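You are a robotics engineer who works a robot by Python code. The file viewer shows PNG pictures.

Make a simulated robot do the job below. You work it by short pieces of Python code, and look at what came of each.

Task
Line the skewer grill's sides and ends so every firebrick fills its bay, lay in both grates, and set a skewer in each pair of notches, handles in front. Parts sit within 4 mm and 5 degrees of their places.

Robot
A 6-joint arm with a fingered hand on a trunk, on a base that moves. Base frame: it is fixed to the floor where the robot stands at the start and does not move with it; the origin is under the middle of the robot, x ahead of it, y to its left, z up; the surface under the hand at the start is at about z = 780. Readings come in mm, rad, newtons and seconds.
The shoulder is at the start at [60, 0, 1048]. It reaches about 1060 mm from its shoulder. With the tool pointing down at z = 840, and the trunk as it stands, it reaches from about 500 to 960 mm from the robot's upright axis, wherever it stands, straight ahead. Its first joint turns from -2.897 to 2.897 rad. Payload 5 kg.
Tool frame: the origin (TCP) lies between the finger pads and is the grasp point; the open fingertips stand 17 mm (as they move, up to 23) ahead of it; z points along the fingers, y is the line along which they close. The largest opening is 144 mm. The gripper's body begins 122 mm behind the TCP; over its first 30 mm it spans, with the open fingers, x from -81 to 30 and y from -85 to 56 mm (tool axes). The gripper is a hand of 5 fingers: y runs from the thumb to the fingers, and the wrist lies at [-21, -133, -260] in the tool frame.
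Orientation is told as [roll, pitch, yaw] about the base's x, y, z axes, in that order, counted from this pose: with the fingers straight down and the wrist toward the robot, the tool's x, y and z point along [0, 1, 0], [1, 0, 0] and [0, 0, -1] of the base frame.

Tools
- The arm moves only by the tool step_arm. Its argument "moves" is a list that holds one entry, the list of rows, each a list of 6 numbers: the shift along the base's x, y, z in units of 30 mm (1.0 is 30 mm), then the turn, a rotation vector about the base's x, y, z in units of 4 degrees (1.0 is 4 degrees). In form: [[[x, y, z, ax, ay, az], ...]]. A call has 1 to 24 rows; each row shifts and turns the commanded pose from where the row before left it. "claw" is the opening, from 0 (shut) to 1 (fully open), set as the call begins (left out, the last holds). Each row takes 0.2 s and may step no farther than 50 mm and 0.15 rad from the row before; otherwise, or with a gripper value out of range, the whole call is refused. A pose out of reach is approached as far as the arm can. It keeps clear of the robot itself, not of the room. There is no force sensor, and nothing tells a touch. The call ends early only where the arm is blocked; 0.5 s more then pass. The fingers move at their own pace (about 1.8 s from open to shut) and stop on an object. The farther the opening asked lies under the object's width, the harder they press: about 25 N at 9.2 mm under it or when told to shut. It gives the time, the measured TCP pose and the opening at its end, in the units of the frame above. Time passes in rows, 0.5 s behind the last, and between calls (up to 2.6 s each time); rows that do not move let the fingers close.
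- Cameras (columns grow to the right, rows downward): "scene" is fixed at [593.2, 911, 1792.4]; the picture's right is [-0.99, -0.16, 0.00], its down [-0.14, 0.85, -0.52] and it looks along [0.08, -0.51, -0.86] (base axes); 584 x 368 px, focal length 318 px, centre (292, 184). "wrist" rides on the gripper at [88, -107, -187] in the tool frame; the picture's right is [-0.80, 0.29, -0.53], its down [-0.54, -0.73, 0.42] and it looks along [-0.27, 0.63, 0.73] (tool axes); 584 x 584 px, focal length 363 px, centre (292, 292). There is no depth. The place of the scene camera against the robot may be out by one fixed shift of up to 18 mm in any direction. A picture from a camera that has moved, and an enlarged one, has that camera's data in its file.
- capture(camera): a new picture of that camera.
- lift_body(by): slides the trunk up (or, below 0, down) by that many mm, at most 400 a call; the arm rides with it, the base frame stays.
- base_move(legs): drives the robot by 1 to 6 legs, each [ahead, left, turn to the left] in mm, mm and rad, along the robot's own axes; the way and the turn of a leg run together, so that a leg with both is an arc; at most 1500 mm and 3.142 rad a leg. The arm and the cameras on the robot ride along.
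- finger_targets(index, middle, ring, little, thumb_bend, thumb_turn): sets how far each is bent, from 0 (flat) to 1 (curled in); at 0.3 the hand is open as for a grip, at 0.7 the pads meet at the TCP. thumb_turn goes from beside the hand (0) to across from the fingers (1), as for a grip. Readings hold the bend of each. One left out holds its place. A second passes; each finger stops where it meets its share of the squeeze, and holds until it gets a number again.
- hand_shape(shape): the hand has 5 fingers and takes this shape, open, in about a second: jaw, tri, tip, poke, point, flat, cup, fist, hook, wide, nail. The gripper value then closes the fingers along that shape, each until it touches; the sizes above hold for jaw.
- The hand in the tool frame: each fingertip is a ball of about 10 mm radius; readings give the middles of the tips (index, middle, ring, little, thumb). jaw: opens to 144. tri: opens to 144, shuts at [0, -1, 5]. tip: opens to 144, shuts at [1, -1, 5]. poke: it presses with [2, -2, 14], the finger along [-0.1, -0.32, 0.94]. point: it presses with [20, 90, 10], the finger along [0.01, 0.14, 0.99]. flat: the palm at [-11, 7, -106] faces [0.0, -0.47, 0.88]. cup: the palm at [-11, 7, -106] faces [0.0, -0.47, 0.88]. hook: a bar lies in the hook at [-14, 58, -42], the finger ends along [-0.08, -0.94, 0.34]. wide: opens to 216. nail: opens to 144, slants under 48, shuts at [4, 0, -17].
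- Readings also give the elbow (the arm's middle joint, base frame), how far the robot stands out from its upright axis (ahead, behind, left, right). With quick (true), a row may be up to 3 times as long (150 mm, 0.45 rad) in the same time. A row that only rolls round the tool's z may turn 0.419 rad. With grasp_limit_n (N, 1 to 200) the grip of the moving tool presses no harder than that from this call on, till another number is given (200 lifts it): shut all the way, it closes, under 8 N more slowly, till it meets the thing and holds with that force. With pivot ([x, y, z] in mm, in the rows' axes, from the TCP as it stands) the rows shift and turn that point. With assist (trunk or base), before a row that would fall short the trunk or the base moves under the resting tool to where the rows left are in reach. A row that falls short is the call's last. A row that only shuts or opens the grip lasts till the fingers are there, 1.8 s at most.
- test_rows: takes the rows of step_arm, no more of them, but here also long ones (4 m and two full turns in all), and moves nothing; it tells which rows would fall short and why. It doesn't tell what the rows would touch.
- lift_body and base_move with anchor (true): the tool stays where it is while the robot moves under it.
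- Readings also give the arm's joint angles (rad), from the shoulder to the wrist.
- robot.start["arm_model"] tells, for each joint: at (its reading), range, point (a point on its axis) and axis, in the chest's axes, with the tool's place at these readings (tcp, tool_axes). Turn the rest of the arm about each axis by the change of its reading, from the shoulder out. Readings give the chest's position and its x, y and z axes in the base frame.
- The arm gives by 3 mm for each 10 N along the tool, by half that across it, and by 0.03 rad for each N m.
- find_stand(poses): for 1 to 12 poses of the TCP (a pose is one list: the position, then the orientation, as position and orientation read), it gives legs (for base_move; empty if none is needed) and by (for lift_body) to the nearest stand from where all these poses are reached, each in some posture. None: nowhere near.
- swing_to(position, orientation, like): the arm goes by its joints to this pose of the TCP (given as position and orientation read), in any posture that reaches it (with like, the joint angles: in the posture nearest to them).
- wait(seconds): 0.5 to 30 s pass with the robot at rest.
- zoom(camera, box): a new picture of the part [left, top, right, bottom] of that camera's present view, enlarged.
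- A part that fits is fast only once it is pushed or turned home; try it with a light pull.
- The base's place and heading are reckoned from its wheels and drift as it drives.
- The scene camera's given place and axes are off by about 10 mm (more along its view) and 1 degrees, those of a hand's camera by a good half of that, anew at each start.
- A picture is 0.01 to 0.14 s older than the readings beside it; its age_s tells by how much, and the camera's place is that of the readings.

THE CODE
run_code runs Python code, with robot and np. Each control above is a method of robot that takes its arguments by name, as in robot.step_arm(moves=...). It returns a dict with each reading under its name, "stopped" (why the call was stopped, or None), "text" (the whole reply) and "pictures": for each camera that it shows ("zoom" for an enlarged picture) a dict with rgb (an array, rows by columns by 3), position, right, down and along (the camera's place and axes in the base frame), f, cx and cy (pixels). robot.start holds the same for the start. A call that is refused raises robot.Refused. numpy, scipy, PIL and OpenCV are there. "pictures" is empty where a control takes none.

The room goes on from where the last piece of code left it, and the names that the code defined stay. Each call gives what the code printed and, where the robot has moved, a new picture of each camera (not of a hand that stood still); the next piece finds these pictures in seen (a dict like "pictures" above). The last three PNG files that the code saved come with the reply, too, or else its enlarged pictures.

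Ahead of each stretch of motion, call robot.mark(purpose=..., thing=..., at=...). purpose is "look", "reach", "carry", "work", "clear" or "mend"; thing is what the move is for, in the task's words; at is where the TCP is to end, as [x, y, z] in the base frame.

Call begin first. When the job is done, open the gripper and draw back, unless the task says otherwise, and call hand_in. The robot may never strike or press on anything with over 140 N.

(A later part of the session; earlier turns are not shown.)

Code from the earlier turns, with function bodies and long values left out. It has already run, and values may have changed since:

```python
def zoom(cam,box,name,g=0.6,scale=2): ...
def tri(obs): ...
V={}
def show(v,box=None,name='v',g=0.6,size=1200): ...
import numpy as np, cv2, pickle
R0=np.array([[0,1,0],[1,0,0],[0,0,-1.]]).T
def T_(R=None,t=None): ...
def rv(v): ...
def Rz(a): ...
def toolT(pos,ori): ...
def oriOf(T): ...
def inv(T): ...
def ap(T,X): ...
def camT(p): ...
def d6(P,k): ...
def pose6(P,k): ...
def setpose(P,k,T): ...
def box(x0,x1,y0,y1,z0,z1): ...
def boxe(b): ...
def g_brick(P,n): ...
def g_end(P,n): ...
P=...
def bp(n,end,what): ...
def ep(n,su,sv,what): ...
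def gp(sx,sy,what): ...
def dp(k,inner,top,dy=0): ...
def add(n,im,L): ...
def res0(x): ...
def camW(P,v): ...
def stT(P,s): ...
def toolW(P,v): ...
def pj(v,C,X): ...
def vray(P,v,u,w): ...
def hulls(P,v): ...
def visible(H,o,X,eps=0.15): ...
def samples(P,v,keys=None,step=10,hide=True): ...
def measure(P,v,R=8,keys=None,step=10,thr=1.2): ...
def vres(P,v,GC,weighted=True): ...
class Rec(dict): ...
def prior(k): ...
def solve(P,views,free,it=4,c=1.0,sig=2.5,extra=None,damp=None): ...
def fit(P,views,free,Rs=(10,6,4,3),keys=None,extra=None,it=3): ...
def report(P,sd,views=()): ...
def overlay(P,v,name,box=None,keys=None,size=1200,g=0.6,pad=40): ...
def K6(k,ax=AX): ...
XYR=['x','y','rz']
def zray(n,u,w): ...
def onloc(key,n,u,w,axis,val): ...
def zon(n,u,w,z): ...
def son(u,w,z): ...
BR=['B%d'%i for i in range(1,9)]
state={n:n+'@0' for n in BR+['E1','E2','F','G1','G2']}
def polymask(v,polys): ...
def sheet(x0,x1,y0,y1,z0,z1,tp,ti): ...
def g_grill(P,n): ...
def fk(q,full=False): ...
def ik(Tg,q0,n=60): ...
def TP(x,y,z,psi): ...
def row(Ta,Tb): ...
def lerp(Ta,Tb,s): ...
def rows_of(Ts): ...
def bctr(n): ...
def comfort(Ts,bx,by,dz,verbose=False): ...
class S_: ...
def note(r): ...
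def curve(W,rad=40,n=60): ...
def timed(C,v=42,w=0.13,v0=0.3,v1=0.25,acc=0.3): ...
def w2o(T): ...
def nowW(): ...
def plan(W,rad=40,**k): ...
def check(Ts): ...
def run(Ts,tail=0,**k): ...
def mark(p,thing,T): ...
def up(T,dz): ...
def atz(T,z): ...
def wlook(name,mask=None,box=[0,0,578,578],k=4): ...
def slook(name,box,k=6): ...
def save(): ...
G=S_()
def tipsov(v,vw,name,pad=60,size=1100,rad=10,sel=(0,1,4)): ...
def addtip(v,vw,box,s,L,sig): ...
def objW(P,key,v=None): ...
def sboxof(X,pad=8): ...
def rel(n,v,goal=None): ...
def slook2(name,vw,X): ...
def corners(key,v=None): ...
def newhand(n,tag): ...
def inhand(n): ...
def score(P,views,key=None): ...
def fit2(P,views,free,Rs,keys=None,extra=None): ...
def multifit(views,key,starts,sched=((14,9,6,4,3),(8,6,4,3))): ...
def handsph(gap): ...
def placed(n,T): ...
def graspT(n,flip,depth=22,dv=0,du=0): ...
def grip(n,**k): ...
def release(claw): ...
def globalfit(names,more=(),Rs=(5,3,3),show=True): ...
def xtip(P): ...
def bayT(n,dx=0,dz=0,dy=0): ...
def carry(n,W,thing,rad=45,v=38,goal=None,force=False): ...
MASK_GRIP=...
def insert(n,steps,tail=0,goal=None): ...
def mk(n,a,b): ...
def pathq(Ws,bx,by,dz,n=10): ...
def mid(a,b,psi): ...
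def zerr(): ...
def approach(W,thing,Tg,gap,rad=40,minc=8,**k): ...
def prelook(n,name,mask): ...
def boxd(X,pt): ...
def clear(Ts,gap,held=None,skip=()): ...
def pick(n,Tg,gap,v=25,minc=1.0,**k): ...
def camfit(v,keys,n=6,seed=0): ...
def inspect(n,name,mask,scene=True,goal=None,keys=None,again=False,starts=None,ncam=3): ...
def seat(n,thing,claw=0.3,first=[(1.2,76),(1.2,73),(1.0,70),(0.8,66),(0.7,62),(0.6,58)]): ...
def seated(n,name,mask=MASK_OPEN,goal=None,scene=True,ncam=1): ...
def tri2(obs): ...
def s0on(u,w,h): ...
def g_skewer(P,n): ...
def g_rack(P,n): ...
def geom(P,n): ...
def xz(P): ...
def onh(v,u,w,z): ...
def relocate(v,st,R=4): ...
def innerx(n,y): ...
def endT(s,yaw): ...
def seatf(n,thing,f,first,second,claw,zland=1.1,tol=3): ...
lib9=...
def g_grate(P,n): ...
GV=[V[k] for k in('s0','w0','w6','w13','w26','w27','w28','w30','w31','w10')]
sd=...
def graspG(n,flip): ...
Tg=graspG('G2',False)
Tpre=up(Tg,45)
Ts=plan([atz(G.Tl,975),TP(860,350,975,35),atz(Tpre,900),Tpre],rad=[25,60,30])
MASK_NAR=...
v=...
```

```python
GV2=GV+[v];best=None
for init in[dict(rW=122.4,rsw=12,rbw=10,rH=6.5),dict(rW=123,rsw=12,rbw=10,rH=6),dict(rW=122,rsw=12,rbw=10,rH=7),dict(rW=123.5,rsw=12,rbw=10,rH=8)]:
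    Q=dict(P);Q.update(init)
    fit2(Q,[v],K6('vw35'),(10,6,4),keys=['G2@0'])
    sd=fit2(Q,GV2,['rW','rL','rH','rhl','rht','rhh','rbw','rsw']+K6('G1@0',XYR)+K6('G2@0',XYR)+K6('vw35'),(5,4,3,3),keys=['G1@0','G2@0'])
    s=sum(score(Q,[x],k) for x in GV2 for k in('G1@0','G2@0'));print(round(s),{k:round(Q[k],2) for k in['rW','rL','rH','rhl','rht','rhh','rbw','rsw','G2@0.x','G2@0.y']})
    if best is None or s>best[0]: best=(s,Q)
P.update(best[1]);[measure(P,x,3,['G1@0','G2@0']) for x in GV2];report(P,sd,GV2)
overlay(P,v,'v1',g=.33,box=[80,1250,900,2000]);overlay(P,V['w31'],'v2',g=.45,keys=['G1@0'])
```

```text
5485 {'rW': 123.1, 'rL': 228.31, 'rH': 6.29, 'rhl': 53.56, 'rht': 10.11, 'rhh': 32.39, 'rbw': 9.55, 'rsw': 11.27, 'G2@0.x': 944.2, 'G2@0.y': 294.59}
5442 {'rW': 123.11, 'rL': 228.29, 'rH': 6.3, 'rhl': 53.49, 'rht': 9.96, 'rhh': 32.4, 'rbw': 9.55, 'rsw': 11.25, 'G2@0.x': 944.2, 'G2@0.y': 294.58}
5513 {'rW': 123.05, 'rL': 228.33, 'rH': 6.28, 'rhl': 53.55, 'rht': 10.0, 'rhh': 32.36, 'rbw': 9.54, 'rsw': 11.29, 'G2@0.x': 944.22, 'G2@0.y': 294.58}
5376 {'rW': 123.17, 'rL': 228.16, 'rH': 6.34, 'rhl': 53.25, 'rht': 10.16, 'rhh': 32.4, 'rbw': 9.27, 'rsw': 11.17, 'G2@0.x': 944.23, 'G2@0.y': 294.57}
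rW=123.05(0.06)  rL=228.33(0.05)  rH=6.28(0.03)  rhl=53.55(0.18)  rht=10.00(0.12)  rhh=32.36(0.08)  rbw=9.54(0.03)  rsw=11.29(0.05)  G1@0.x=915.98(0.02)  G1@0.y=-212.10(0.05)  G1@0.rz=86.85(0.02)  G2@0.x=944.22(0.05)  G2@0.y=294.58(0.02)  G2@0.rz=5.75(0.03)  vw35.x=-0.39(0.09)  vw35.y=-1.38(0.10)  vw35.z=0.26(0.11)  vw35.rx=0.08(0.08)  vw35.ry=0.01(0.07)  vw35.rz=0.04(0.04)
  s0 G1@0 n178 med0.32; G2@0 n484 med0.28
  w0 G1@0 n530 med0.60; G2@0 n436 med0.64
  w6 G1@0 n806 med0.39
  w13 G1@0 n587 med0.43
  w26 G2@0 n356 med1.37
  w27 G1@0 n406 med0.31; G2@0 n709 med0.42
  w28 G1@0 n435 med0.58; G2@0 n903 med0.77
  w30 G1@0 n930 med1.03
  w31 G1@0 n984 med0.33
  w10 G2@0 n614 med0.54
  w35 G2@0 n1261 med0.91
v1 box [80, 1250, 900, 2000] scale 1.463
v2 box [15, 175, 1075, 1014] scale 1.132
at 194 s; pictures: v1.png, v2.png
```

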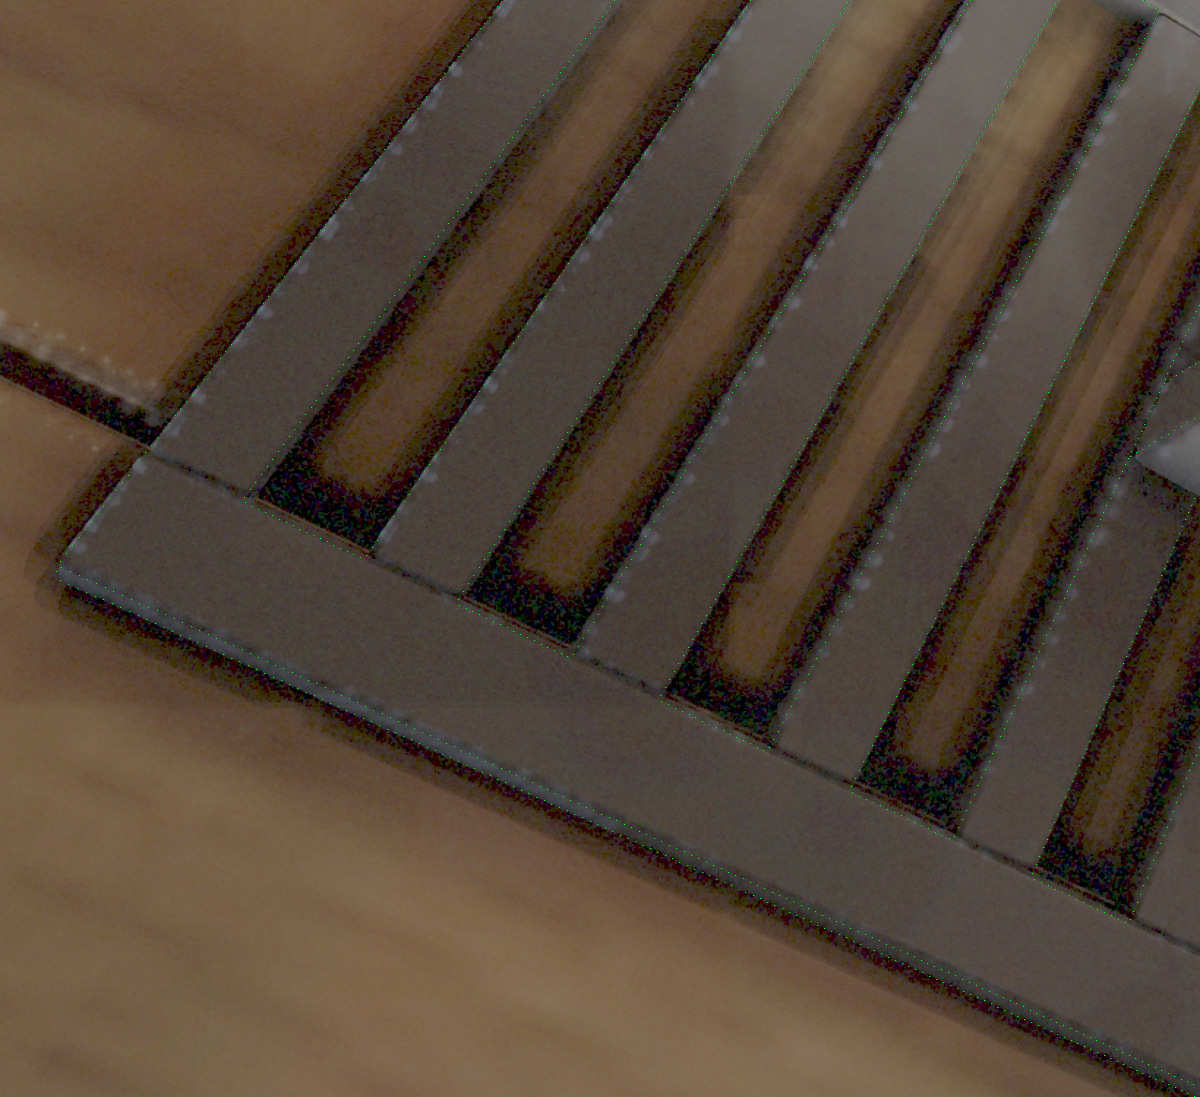

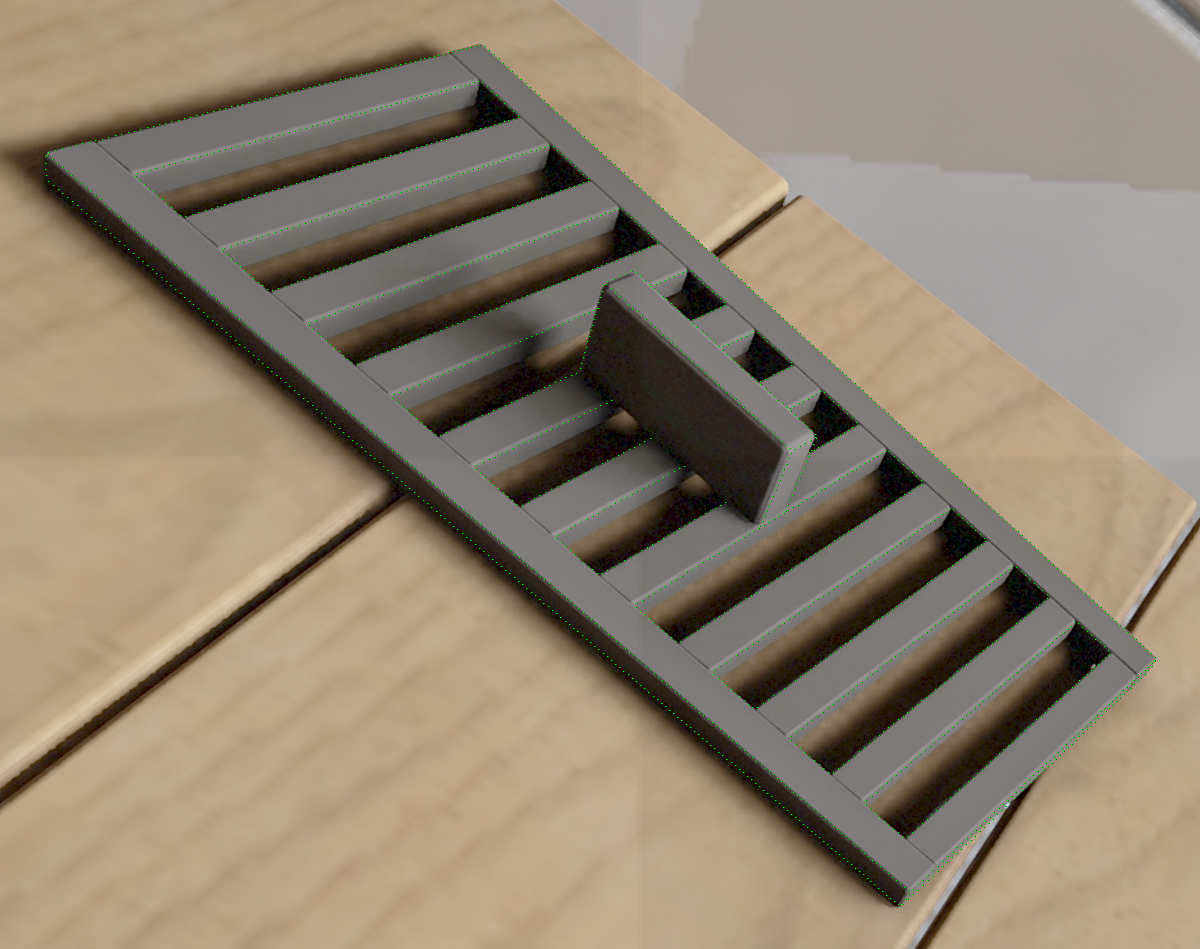

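```python
def pick(n,Tg,gap,v=25,minc=1.0,rng=(9,22),**k):
    W=plan([Tg],v=v);c=clear(W,gap)
    assert c[0]>minc
    r=run(W,**k);assert not r['stopped'];print(r['fingertips'])
    r=grip(n);assert rng[0]<r['finger_gap']<rng[1]
    return r
def grateT(s,yaw):
    return lambda dx=0,dz=0: objW(P,'F@0')@T_(Rz(np.radians(yaw)),[-0.1 if s<0 else -0.5,s*(115.5-dx),72.8+dz])
G.Tw=toolW(P,v)
Tg=graspG('G2',False);print(Tg[:3,3],G.Tw[:3,3])
pick('G2',Tg,30,v=20,rng=(0.5,12))
fG=grateT(-1,0)
Th=fG(2,84)@inv(inhand('G2'));print(Th[:3,3],np.degrees(oriOf(Th)))
if carry('G2',[atz(Tg,985),atz(Th,985),Th],'grate',rad=[45,15],v=32,goal=fG()):
    inspect('G2','w36',MASK_GRIP,goal=fG(),starts=[(0,0,0,0,0,0),(0,0,0,.02,0,0),(0,0,0,-.02,0,0),(0,0,0,0,.03,0),(0,0,0,0,-.03,0),(0,0,0,0,0,.02),(0,0,0,0,0,-.02)])
    overlay(P,V['w36'],'v1',g=.45,box=[0,600,2312,2312]);overlay(P,V['s36'],'v2',g=.55)
```

```text
[944.7 295.  808.9] [944.7 297.5 853.3]
clearance hand {'G2': 5.2} table 12 
t=195.6 pos [946.4, 295.8, 809.6] ori [-0.34, -0.17, 5.84] gap 29.3 q [0.07, 0.49, 1.8, 0.4, 0.26, -0.66] chest [220.3, 300.5, 1018.3] 
  reading-goal (world) [1.3 0.2 0.5] rot deg [-0.33, -0.2, 0.21]
[[12.5, 25.2, 5.9], [-12.4, 26.2, 6.0], [-35.1, -11.0, -78.8], [-51.4, -11.6, -88.0], [0.0, -28.1, 5.3]]
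t=196.9 pos [946.9, 296.2, 809.8] ori [-0.34, -0.23, 5.84] gap 5.0 q [0.07, 0.49, 1.8, 0.4, 0.26, -0.66] chest [220.5, 300.4, 1018.2] 
[[12.9, 12.5, 6.1], [-11.9, 11.9, 4.6], [-35.5, -10.3, -81.3], [-51.1, -11.1, -89.6], [0.0, -14.7, 3.6]] [0.68, 0.69, 0.96, 0.97, 0.68, 1.0]
[689.9 124.5 965.7] [0. 0. 6.]
clearance hand {} table 39 load {'B1': 9.3, 'B2': 9.6, 'B3': 9.5, 'B6': 9.2, 'B7': 9.5, 'E1': 22.7}
rows 18 ikerr 0.0 qmin [0.07, -0.22, 1.68, 0.05, 0.27, -1.39] qmax [0.64, 0.49, 2.24, 0.45, 0.87, -0.48] max dq 0.1
every row is in reach
t=200.9 pos [691.2, 125.6, 965.0] ori [-0.11, -0.23, 5.79] gap 3.7 q [0.64, -0.21, 2.24, 0.45, 0.83, -1.39] chest [219.0, 300.2, 1018.2] 
  reading-goal (world) [ 1.3  0.  -0.9] rot deg [-0.09, -0.23, -0.06]
[[13.7, 10.7, 6.4], [-12.5, 11.4, 6.0], [-35.4, -6.3, -93.5], [-51.7, -8.4, -101.3], [0.0, -14.7, 3.6]]
992 990 993 903 720 <- cam scores
747 388 569 809 805 526 811 478 <- scores
vw36.x=-0.24(0.03)  vw36.y=0.26(0.03)  vw36.z=-0.11(0.05)  vw36.rx=-0.11(0.02)  vw36.ry=0.09(0.01)  vw36.rz=0.01(0.01)  G2@h36.x=-1.40(0.04)  G2@h36.y=-0.17(0.02)  G2@h36.z=-28.18(0.06)  G2@h36.rx=-0.36(0.05)  G2@h36.ry=2.09(0.08)  G2@h36.rz=1.88(0.02)
  w36 B2@g n394 med1.05; B3@g n362 med1.12; B5@g n25 med2.59; B6@g n244 med1.05; B7@g n114 med1.25; E1@g n15 med2.29; F@0 n859 med0.51; G1@0 n145 med0.35; G2@h36 n1257 med0.89
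  s36 B1@g n34 med0.72; B2@g n14 med0.68; B3@g n64 med0.37; B6@g n62 med0.30; B7@g n96 med0.47; E1@g n4 med0.55; F@0 n60 med0.33; G1@0 n28 med1.14; G2@h36 n431 med0.27
G2 off its place (grill axes): mm [-1.69, 2.19, 82.38] deg [-0.44, 1.76, 1.69]
v1 box [0, 600, 2312, 2312] scale 0.519
v2 box [0, 0, 588, 402] scale 2.041
at 201 s; pictures: scene, wrist, v1.png, v2.png
```

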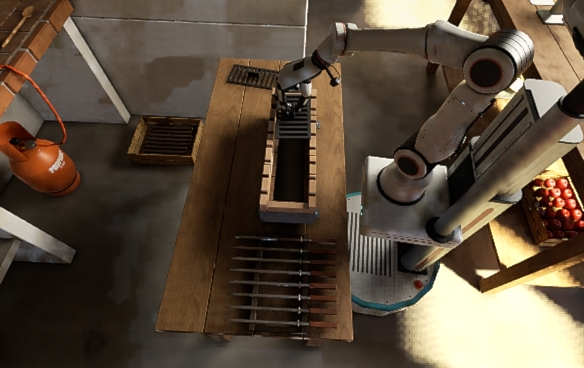

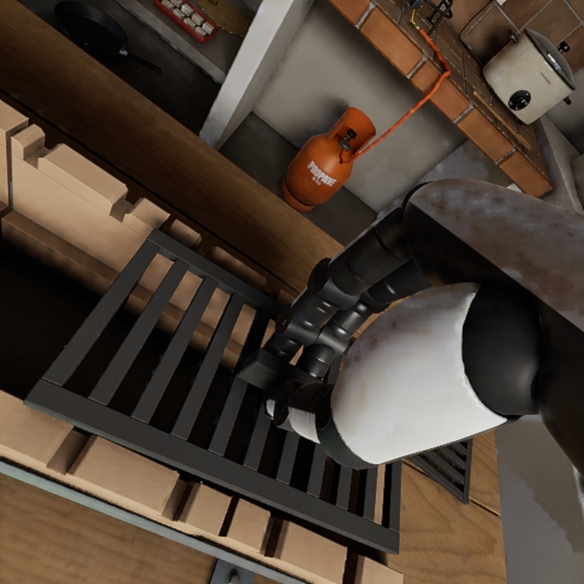

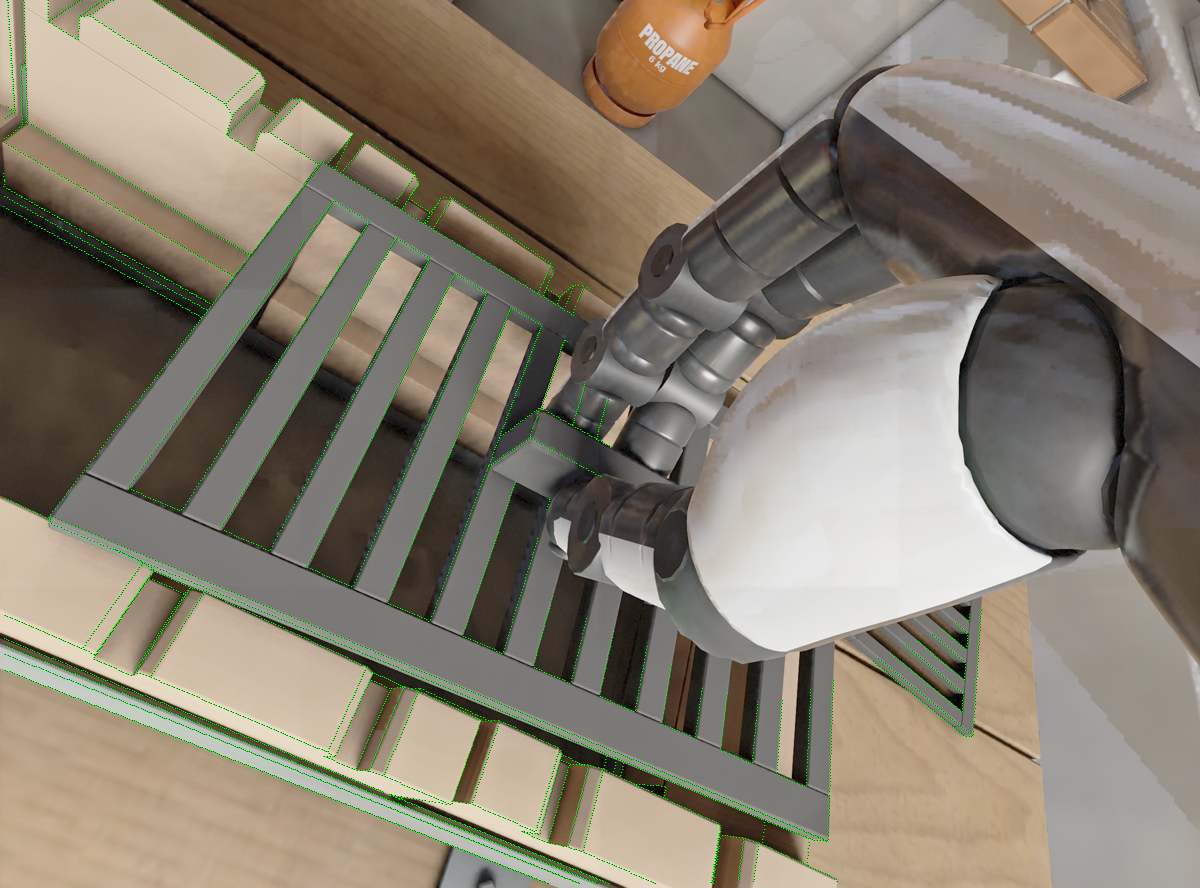

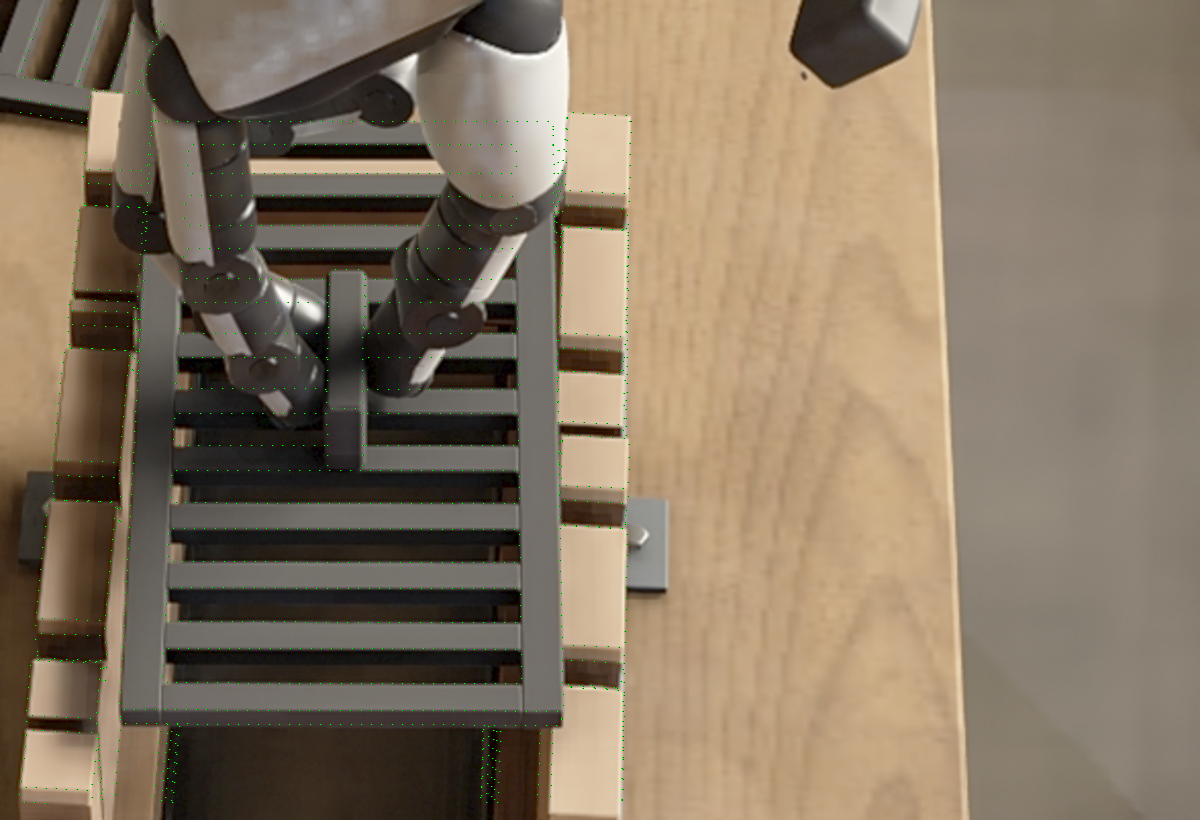

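```python
MASK_THIN=[[(268,345),(278,305),(300,285),(314,250),(385,205),(420,178),(584,178),(584,425),(510,425),(400,468),(362,474),(330,466),(316,448),(272,430),(262,402),(276,381),(296,378)]]
Hi=inv(inhand('G2'))
for g_ in(4,16,20): clear([fG(0,40)@Hi,fG(0,0)@Hi],g_,skip=['G2'])
insert('G2',[(1.8,81.5),(1.5,79.5),(1.5,78.5)],tail=1,goal=fG)
GST=[(0,0,0,0,0,0),(0,0,0,0,.02,0),(0,0,0,0,-.02,0),(0,0,0,0,0,.01),(0,0,0,0,0,-.01)]
inspect('G2','w37',MASK_THIN,goal=fG(),starts=GST)
```

```text
clearance hand {'B3': 10.4, 'B6': 9.8, 'B7': 12.6} table 86 
clearance hand {'B3': 7.3, 'B6': 7.0, 'B7': 9.7} table 86 
clearance hand {'B3': 6.3, 'B6': 6.1, 'B7': 8.7} table 86 
t=201.9 pos [691.9, 124.5, 962.6] ori [0.63, -1.55, 4.24] gap 3.7 q [0.65, -0.22, 2.26, 0.51, 0.81, -1.4] chest [219.0, 300.2, 1018.2] 
  reading-goal (world) [ 2.  -0.1  0.5] rot deg [0.16, 0.55, 0.3]
995 887 884 925 600 <- cam scores
843 837 831 866 855 829 <- scores
vw37.x=-0.26(0.03)  vw37.y=-0.60(0.03)  vw37.z=-0.37(0.05)  vw37.rx=-0.02(0.02)  vw37.ry=-0.07(0.02)  vw37.rz=0.08(0.01)  G2@h37.x=-1.64(0.04)  G2@h37.y=-0.49(0.02)  G2@h37.z=-28.84(0.07)  G2@h37.rx=-0.61(0.05)  G2@h37.ry=1.78(0.10)  G2@h37.rz=2.02(0.02)
  w37 B2@g n367 med0.89; B3@g n370 med0.89; B5@g n10 med0.72; B6@g n256 med0.55; B7@g n112 med0.99; E1@g n12 med0.85; F@0 n816 med0.62; G1@0 n151 med0.54; G2@h37 n1361 med0.70
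  s37 B1@g n35 med0.74; B2@g n18 med0.40; B3@g n84 med0.39; B6@g n67 med0.30; B7@g n96 med0.45; E1@g n3 med0.99; F@0 n65 med0.37; G1@0 n21 med0.75; G2@h37 n440 med0.29
G2 off its place (grill axes): mm [-0.74, 1.41, 78.69] deg [-0.12, 0.1, 0.25]
at 202 s; pictures: scene, wrist, 897_zoom.png, 898_zoom.png, 899_zoom.png
```

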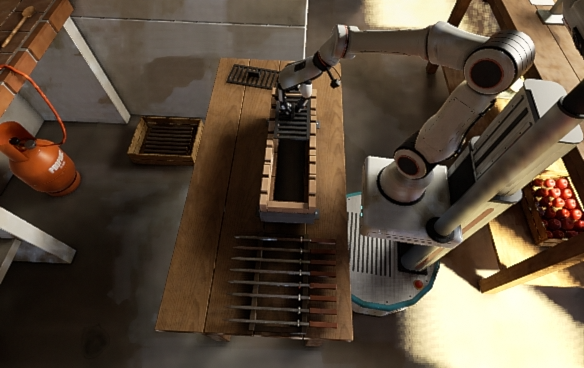

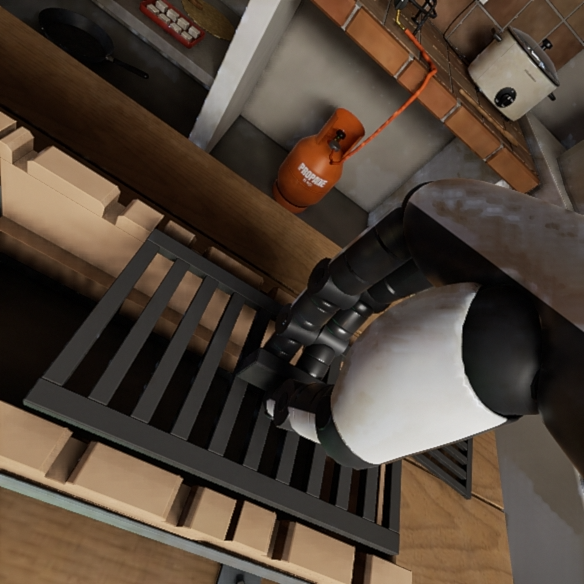

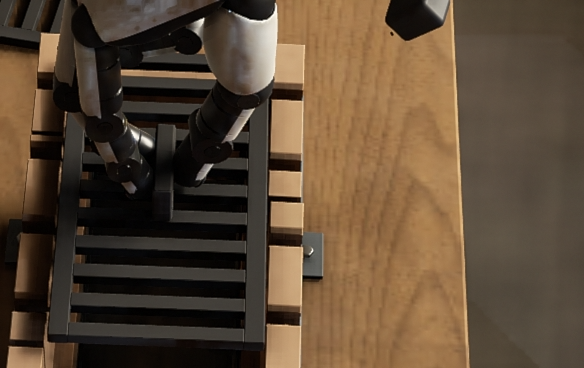

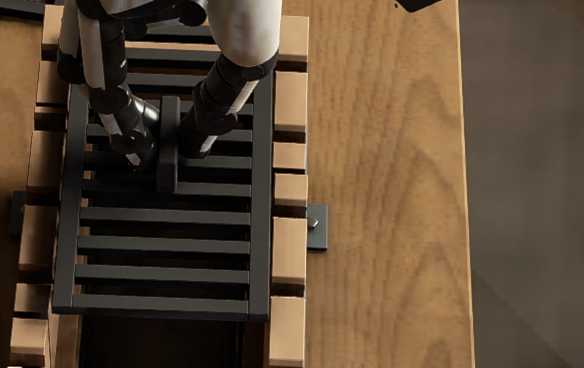

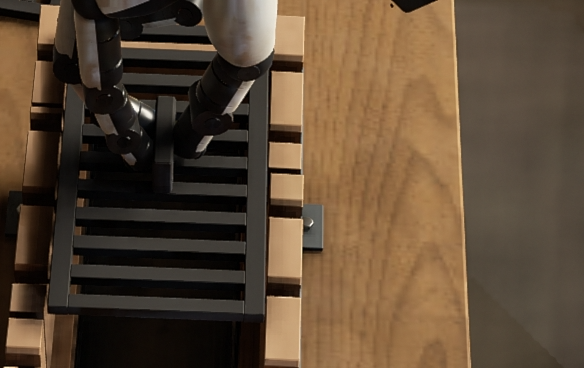

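```python
def laygrate(n,f,name,name2):
    r=insert(n,[(1.5,76.5),(1.5,73.5),(1.5,69.5),(1.4,64),(1.2,59),(1,54)],goal=f)
    if r['stopped'] or zerr()>3: print('CAUGHT');return False
    Tc=G.Tw
    d,w=inspect(n,name,MASK_THIN,goal=f(),starts=GST[:1],ncam=1)
    if np.abs(w).max()>1.5 or abs(d[2]-54)>2.5: print('TILTED');return False
    r=insert(n,[(0.8,48),(0.6,39),(0.3,29),(0.1,19),(0,11),(0,5),(0,1),(0,-0.5)],goal=f)
    if r['stopped'] or zerr()>3.5: print('CAUGHT low');return False
    placed(n,f());G.Tl=G.Tw;mark('clear','grate',atz(G.Tl,975));release(0.125)
    seated(n,name2,MASK_GRIP,goal=f());return True
laygrate('G2',fG,'w38','w39')
overlay(P,V['w39'],'v1',g=.4,box=[0,600,2312,2312])
```

```text
t=203.7 pos [692.3, 125.5, 937.5] ori [0.52, -1.78, 3.95] gap 3.7 q [0.65, -0.18, 2.3, 0.59, 0.74, -1.46] chest [218.9, 300.2, 1018.2] 
  reading-goal (world) [ 2.   1.2 -0.8] rot deg [-0.16, -0.02, 0.13]
1077 1081 1082 <- cam scores
768 786 <- scores
vw38.x=-0.09(0.02)  vw38.y=-0.01(0.02)  vw38.z=-0.18(0.04)  vw38.rx=-0.17(0.02)  vw38.ry=-0.07(0.01)  vw38.rz=0.14(0.01)  G2@h38.x=-1.27(0.05)  G2@h38.y=-0.46(0.02)  G2@h38.z=-28.83(0.06)  G2@h38.rx=-0.71(0.05)  G2@h38.ry=1.42(0.09)  G2@h38.rz=2.16(0.03)
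  w38 B2@g n409 med1.19; B3@g n418 med0.98; B5@g n8 med1.50; B6@g n214 med0.73; B7@g n241 med0.89; E1@g n70 med1.53; F@0 n838 med0.40; G1@0 n168 med0.67; G2@h38 n1194 med0.85
  s38 B1@g n42 med0.90; B2@g n33 med0.54; B3@g n109 med0.54; B6@g n85 med0.37; B7@g n100 med0.58; E1@g n37 med1.01; F@0 n68 med0.47; G1@0 n5 med1.63; G2@h38 n426 med0.55
G2 off its place (grill axes): mm [0.6, 1.31, 53.83] deg [-0.2, -0.52, 0.1]
t=205.7 pos [690.8, 122.4, 884.5] ori [0.92, -1.66, 3.84] gap 4.5 q [0.66, -0.09, 2.36, 0.79, 0.64, -1.64] chest [218.6, 300.2, 1018.2] 
  reading-goal (world) [ 0.5 -0.8  0.8] rot deg [0.17, -0.25, 0.17]
t=207.2 pos [689.1, 122.9, 881.5] ori [0.74, -2.18, 3.84] gap 17.7 q [0.66, -0.09, 2.37, 0.82, 0.63, -1.67] chest [217.4, 301.2, 1017.4] 
1257 1202 1205 <- cam scores
451 422 <- scores
vw39.x=0.30(0.02)  vw39.y=0.40(0.01)  vw39.z=0.30(0.03)  vw39.rx=-0.18(0.01)  vw39.ry=-0.07(0.01)  vw39.rz=-0.00(0.01)  G2@g.x=-0.62(0.11)  G2@g.y=-116.07(0.04)  G2@g.z=73.86(0.13)  G2@g.rx=-0.13(0.10)  G2@g.ry=-0.59(0.13)  G2@g.rz=-1.09(0.06)
  w39 B2@g n512 med0.85; B3@g n599 med0.87; B6@g n270 med0.87; B7@g n161 med0.81; E1@g n81 med3.02; F@0 n1135 med0.78; G1@0 n148 med0.48; G2@g n659 med0.71
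  s39 B1@g n30 med0.85; B2@g n45 med0.57; B3@g n126 med0.41; B4@g n9 med0.23; B6@g n67 med0.62; B7@g n111 med0.64; E1@g n6 med0.87; F@0 n68 med0.46; G2@g n370 med0.37
G2 off its place (grill axes): mm [-0.52, -0.57, 1.06] deg [-0.13, -0.59, -1.09]
v1 box [0, 600, 2312, 2312] scale 0.519
at 207 s; pictures: scene, wrist, v1.png
```

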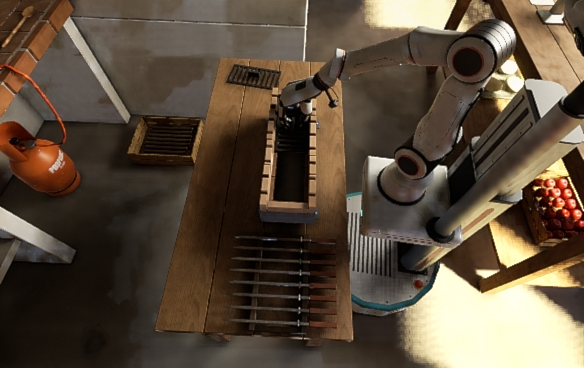

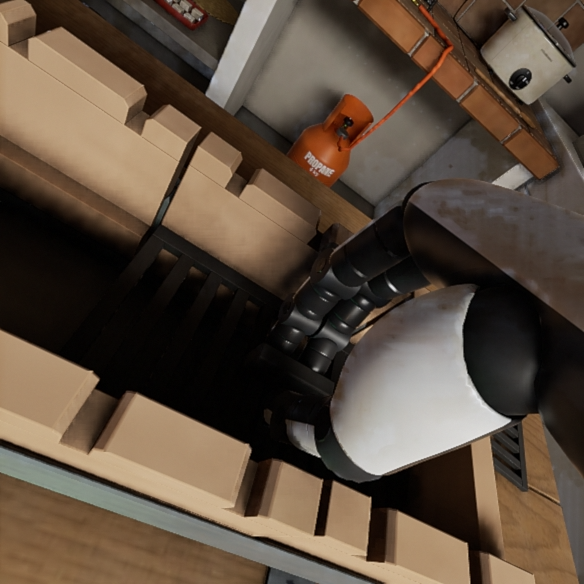

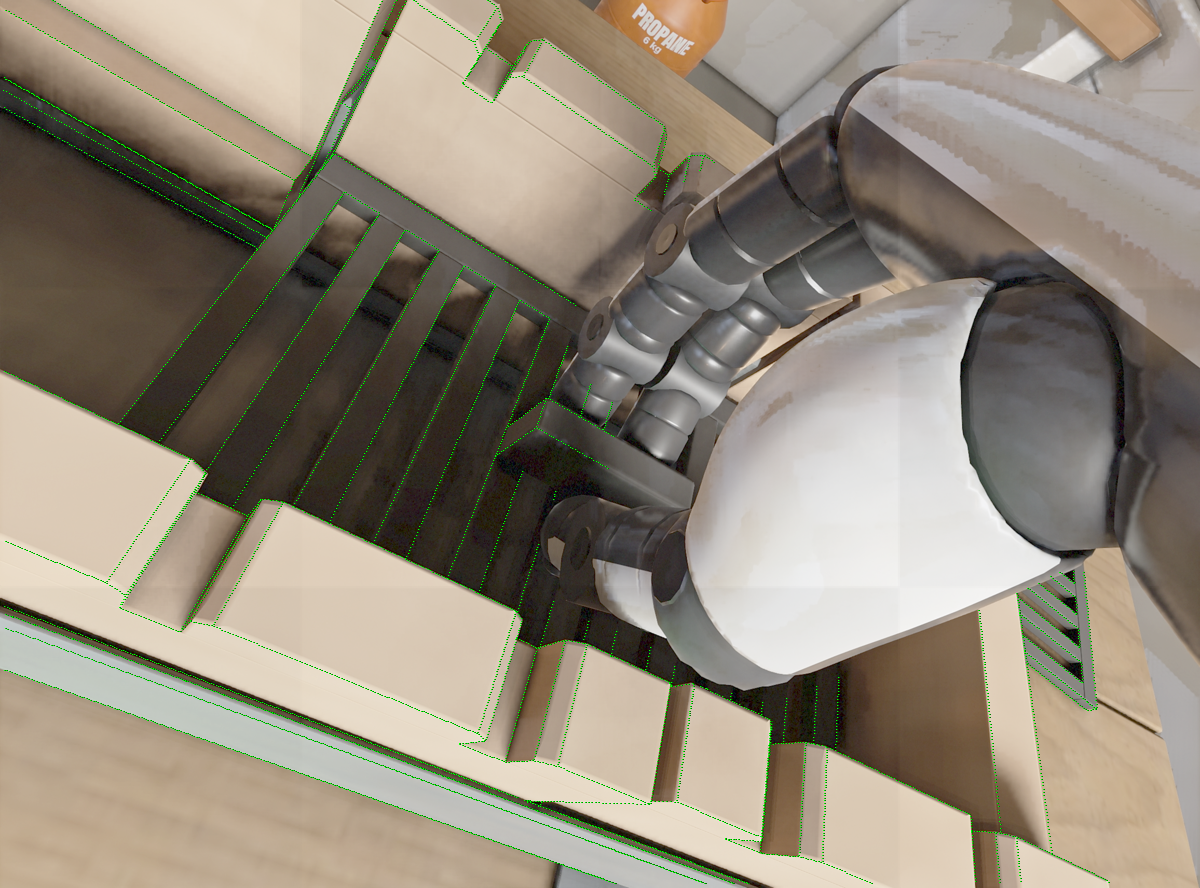

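```python
p=zoom('scene',[268,88,322,132],'n',g=.55,scale=2)
for l in G.log[-3:]: print(l['t'],l['position'],l['orientation'],l['joint angles'],l['chest position'],l['chest axes'],l['fingertips'],l['trunk travel left (down, up)'],l['robot x, y, heading'])
print(toolW(P,V['w39'])[:3,3],G.Tl[:3,3],np.degrees(oriOf(toolW(P,V['w39']))),np.degrees(oriOf(G.Tl)))
```

```text
203.7 [692.3, 125.5, 937.5] [0.009, -0.031, 0.069] [0.653, -0.185, 0.0, 2.302, 0.59, 0.742, -1.463] [218.9, 300.2, 1018.2] [[1.0, -0.0011, -0.0006], [0.0011, 1.0, 0.0001], [0.0006, -0.0001, 1.0]] [[13.7, 10.7, 6.4], [-12.5, 11.4, 6.0], [-35.4, -6.3, -93.5], [-51.7, -8.4, -101.3], [0.0, -14.7, 3.6]] [-428.0, 162.0] [218.2, 297.3, -0.004]
205.7 [690.8, 122.4, 884.5] [0.016, -0.029, 0.067] [0.66, -0.089, 0.0, 2.36, 0.789, 0.637, -1.642] [218.6, 300.2, 1018.2] [[1.0, -0.0011, -0.0004], [0.0011, 1.0, 0.0001], [0.0004, -0.0001, 1.0]] [[12.1, 10.9, 6.7], [-12.0, 12.9, 5.9], [-35.4, -6.3, -93.5], [-51.7, -8.4, -101.3], [0.0, -14.7, 3.6]] [-428.0, 162.0] [218.1, 297.3, -0.004]
207.2 [689.1, 122.9, 881.5] [0.013, -0.038, 0.067] [0.665, -0.094, 0.0, 2.374, 0.819, 0.63, -1.674] [217.4, 301.2, 1017.4] [[1.0, -0.0012, 0.0005], [0.0012, 1.0, 0.0001], [-0.0005, -0.0001, 1.0]] [[12.3, 19.5, 6.4], [-12.5, 15.0, 4.4], [-34.9, -8.7, -81.2], [-51.7, -10.6, -90.2], [0.0, -20.8, 4.4]] [-428.0, 162.0] [218.0, 297.3, -0.004]
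[686.9 121.4 882.6] [690.2 122.1 883.6] [ 0.8 -2.3  3.9] [ 0.8 -1.4  3.8]
at 207 s; pictures: n.png
```

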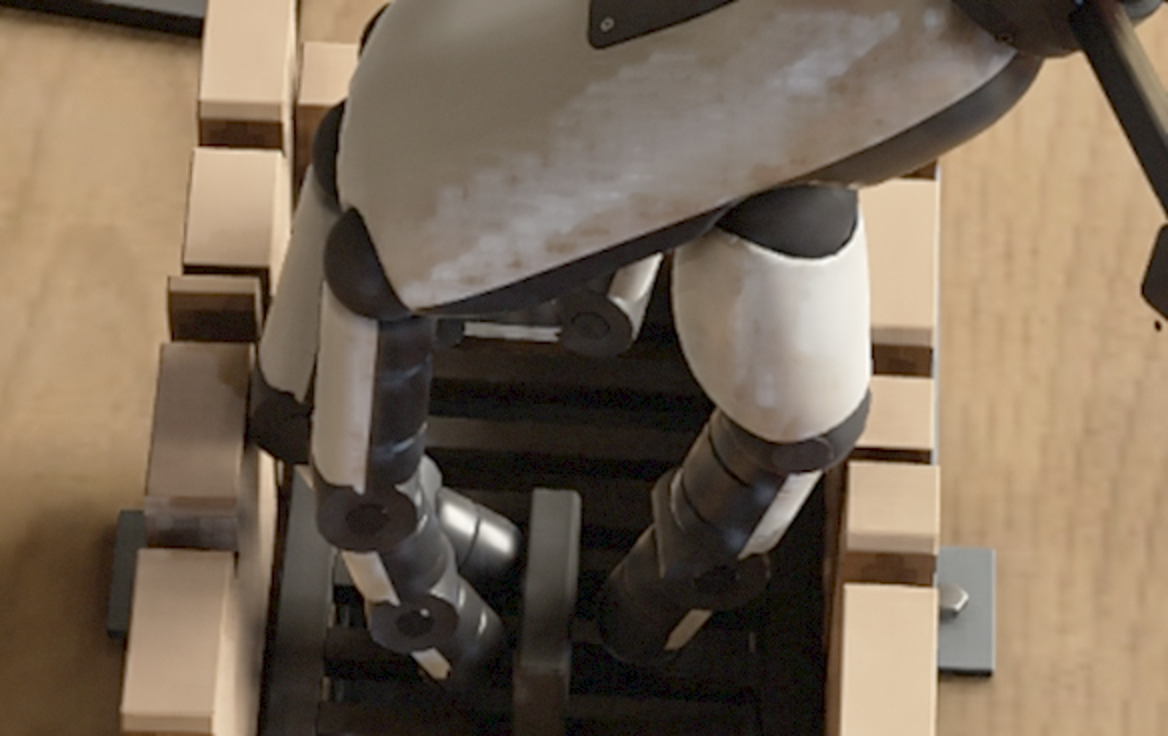

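```python
def handsph(gap):
    a=max(gap-14,-14)/2;S=[]
    for y,z,r,k in[(-18,4,10.5,1),(-23,-8,11,.95),(-28,-20,12,.9),(-35,-38,12,.75),(-43,-58,15,.55),(-48,-85,20,.3),(-50,-115,28,.1)]: S.append((0,y-a*k,z,r))
    for y,z,r,k in[(17,5,10,1),(23,-5,10,.92),(29,-16,11,.82),(36,-29,11,.65),(43,-43,12,.5),(42,-70,13,.25),(35,-95,15,0)]: S.append((12.3,y+a*k,z,r))
    for y,z,r,k in[(17,5,10,1),(25,-3,10,.92),(34,-13,11,.85),(45,-28,11,.7),(55,-44,12,.55),(50,-70,13,.3),(42,-97,15,0)]: S.append((-13,y+a*k,z,r))
    S+=[(-37,25,-68,12),(-37,0,-70,12),(-57,15,-80,12),(-55,10,-125,30),(0,10,-125,32),(-25,-50,-150,50),(87,-106,-187,40),(-21,-133,-260,65)]
    return np.array(S,float)
def graspG(n,flip,tilt=0,h=26.5): return objW(P,state[n])@T_(Rz(np.pi if flip else 0)@R0,[0,0,h-5])@T_(rv([np.radians(tilt),0,0]))@T_(None,[0.4,0.5,-5])
G.Tw=G.Tl;ax=objW(P,'F@0')[:3,0]
sh=lambda T,dx,dz:T_(None,ax*dx+[0,0,dz])@T
Tg=graspG('G1',True,-4,28.5);Tpre=up(Tg,45);print(Tg[:3,3],np.degrees(oriOf(Tg)),'wrist',ap(Tg,[0,0,-100])-Tg[:3,3],'thumb dir',-Tg[:3,1])
T0=[G.Tw,sh(G.Tl,-4,1),sh(G.Tl,-4.3,7),sh(G.Tl,-4,18)]
G.Tw=T0[-1]
Ts=T0+plan([atz(T0[-1],975),TP(830,-90,965,-55),atz(Tpre,900),Tpre],rad=[20,60,30],v0=0.5)[1:];G.Tw=G.Tl
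clear(Ts[6:],18);ok=check(Ts);print(len(Ts))
```

```text
[ 916.4 -212.3  810.9] [ -0.   -4.  -93.2] wrist [ 0.4  7.  99.8] thumb dir [ 0.1  1.  -0.1]
clearance hand {'B1': 23.6} table 58 
rows 21 ikerr 0.0 qmin [0.52, -0.21, 0.85, -1.08, 0.55, -1.62] qmax [0.66, 0.99, 2.36, 0.78, 1.28, 1.05] max dq 0.27
every row is in reach
22
at 207 s; pictures: scene, wrist
```

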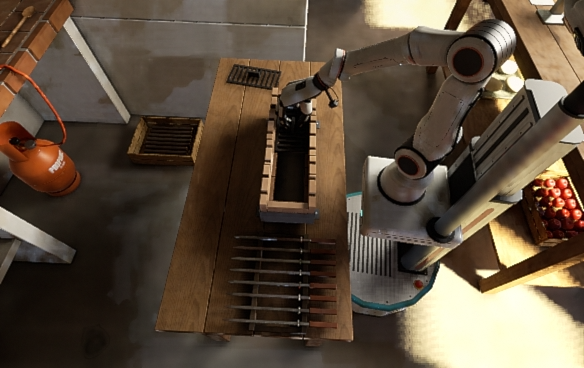

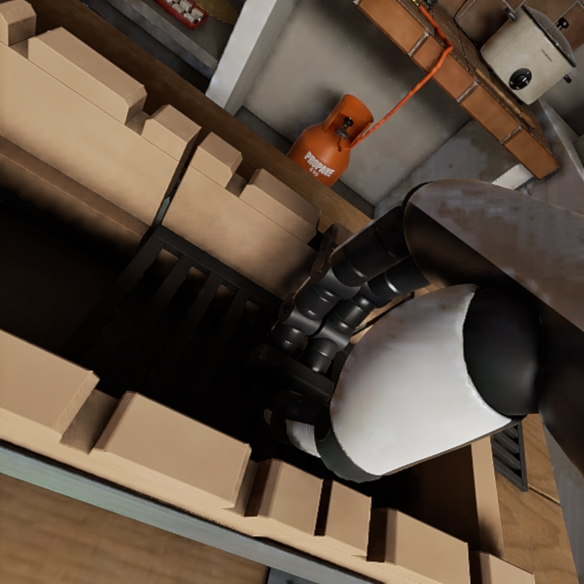

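```python
mark('clear','grate',atz(G.Tl,975))
run(Ts[:7]);mark('reach','grate',Tg);r=run(Ts[6:],tail=1,claw=0.21)
v=prelook('G1','w40',MASK_NAR);overlay(P,v,'v1',g=.45)
vs=slook('s40',[245,70,343,235]);vs['objs']=list(state.values())
Q=dict(P);ks=['B7@g','G2@g','E2@g']
sd=fit2(Q,[vs],sum([K6(k,XYR) for k in ks],[]),(5,4,3),ks);report(Q,sd,[vs]);print([round(P[k],2) for k in sum([K6(k,['x','y']) for k in ks],[])])
overlay(Q,vs,'v2',g=.5)
```

```text
t=209.5 pos [700.7, 103.8, 971.5] ori [0.92, -0.92, -1.26] gap 18.7 q [0.66, -0.19, 2.21, 0.44, 0.78, -1.25] chest [219.6, 301.2, 1017.9] 
  reading-goal (world) [ 1.6 -0.1 -2.8] rot deg [0.17, 0.34, 0.31]
t=213.5 pos [916.3, -212.2, 855.2] ori [0.11, -4.13, -93.22] gap 29.9 q [0.52, 0.98, 0.88, -1.08, 1.23, 1.07] chest [220.5, 300.1, 1019.0] 
  reading-goal (world) [ 0.6 -0.6 -0.9] rot deg [-0.13, -0.1, 0.06]
590 747 <- cam scores
vw40.x=-0.44(0.07)  vw40.y=1.49(0.06)  vw40.z=-1.54(0.08)  vw40.rx=-0.09(0.06)  vw40.ry=0.01(0.05)  vw40.rz=-0.09(0.02)
  w40 G1@0 n1335 med0.44
  object shift [0.0, 0.0, np.float64(-0.0)]
v1 box [0, 0, 2312, 2312] scale 0.519
B7@g.x=82.99(0.31)  B7@g.y=-82.64(0.39)  B7@g.rz=180.00(0.34)  G2@g.x=-1.39(0.31)  G2@g.y=-115.98(0.14)  G2@g.rz=-0.40(0.21)  E2@g.x=-0.40(0.49)  E2@g.y=241.86(0.22)  E2@g.rz=89.66(0.36)
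  s40 B7@g n119 med0.51; E2@g n59 med0.14; G2@g n429 med0.32
[83.32, -82.52, -0.62, -116.07, 0.78, 241.8]
v2 box [0, 0, 588, 990] scale 1.212
at 214 s; pictures: scene, wrist, v1.png, v2.png
```

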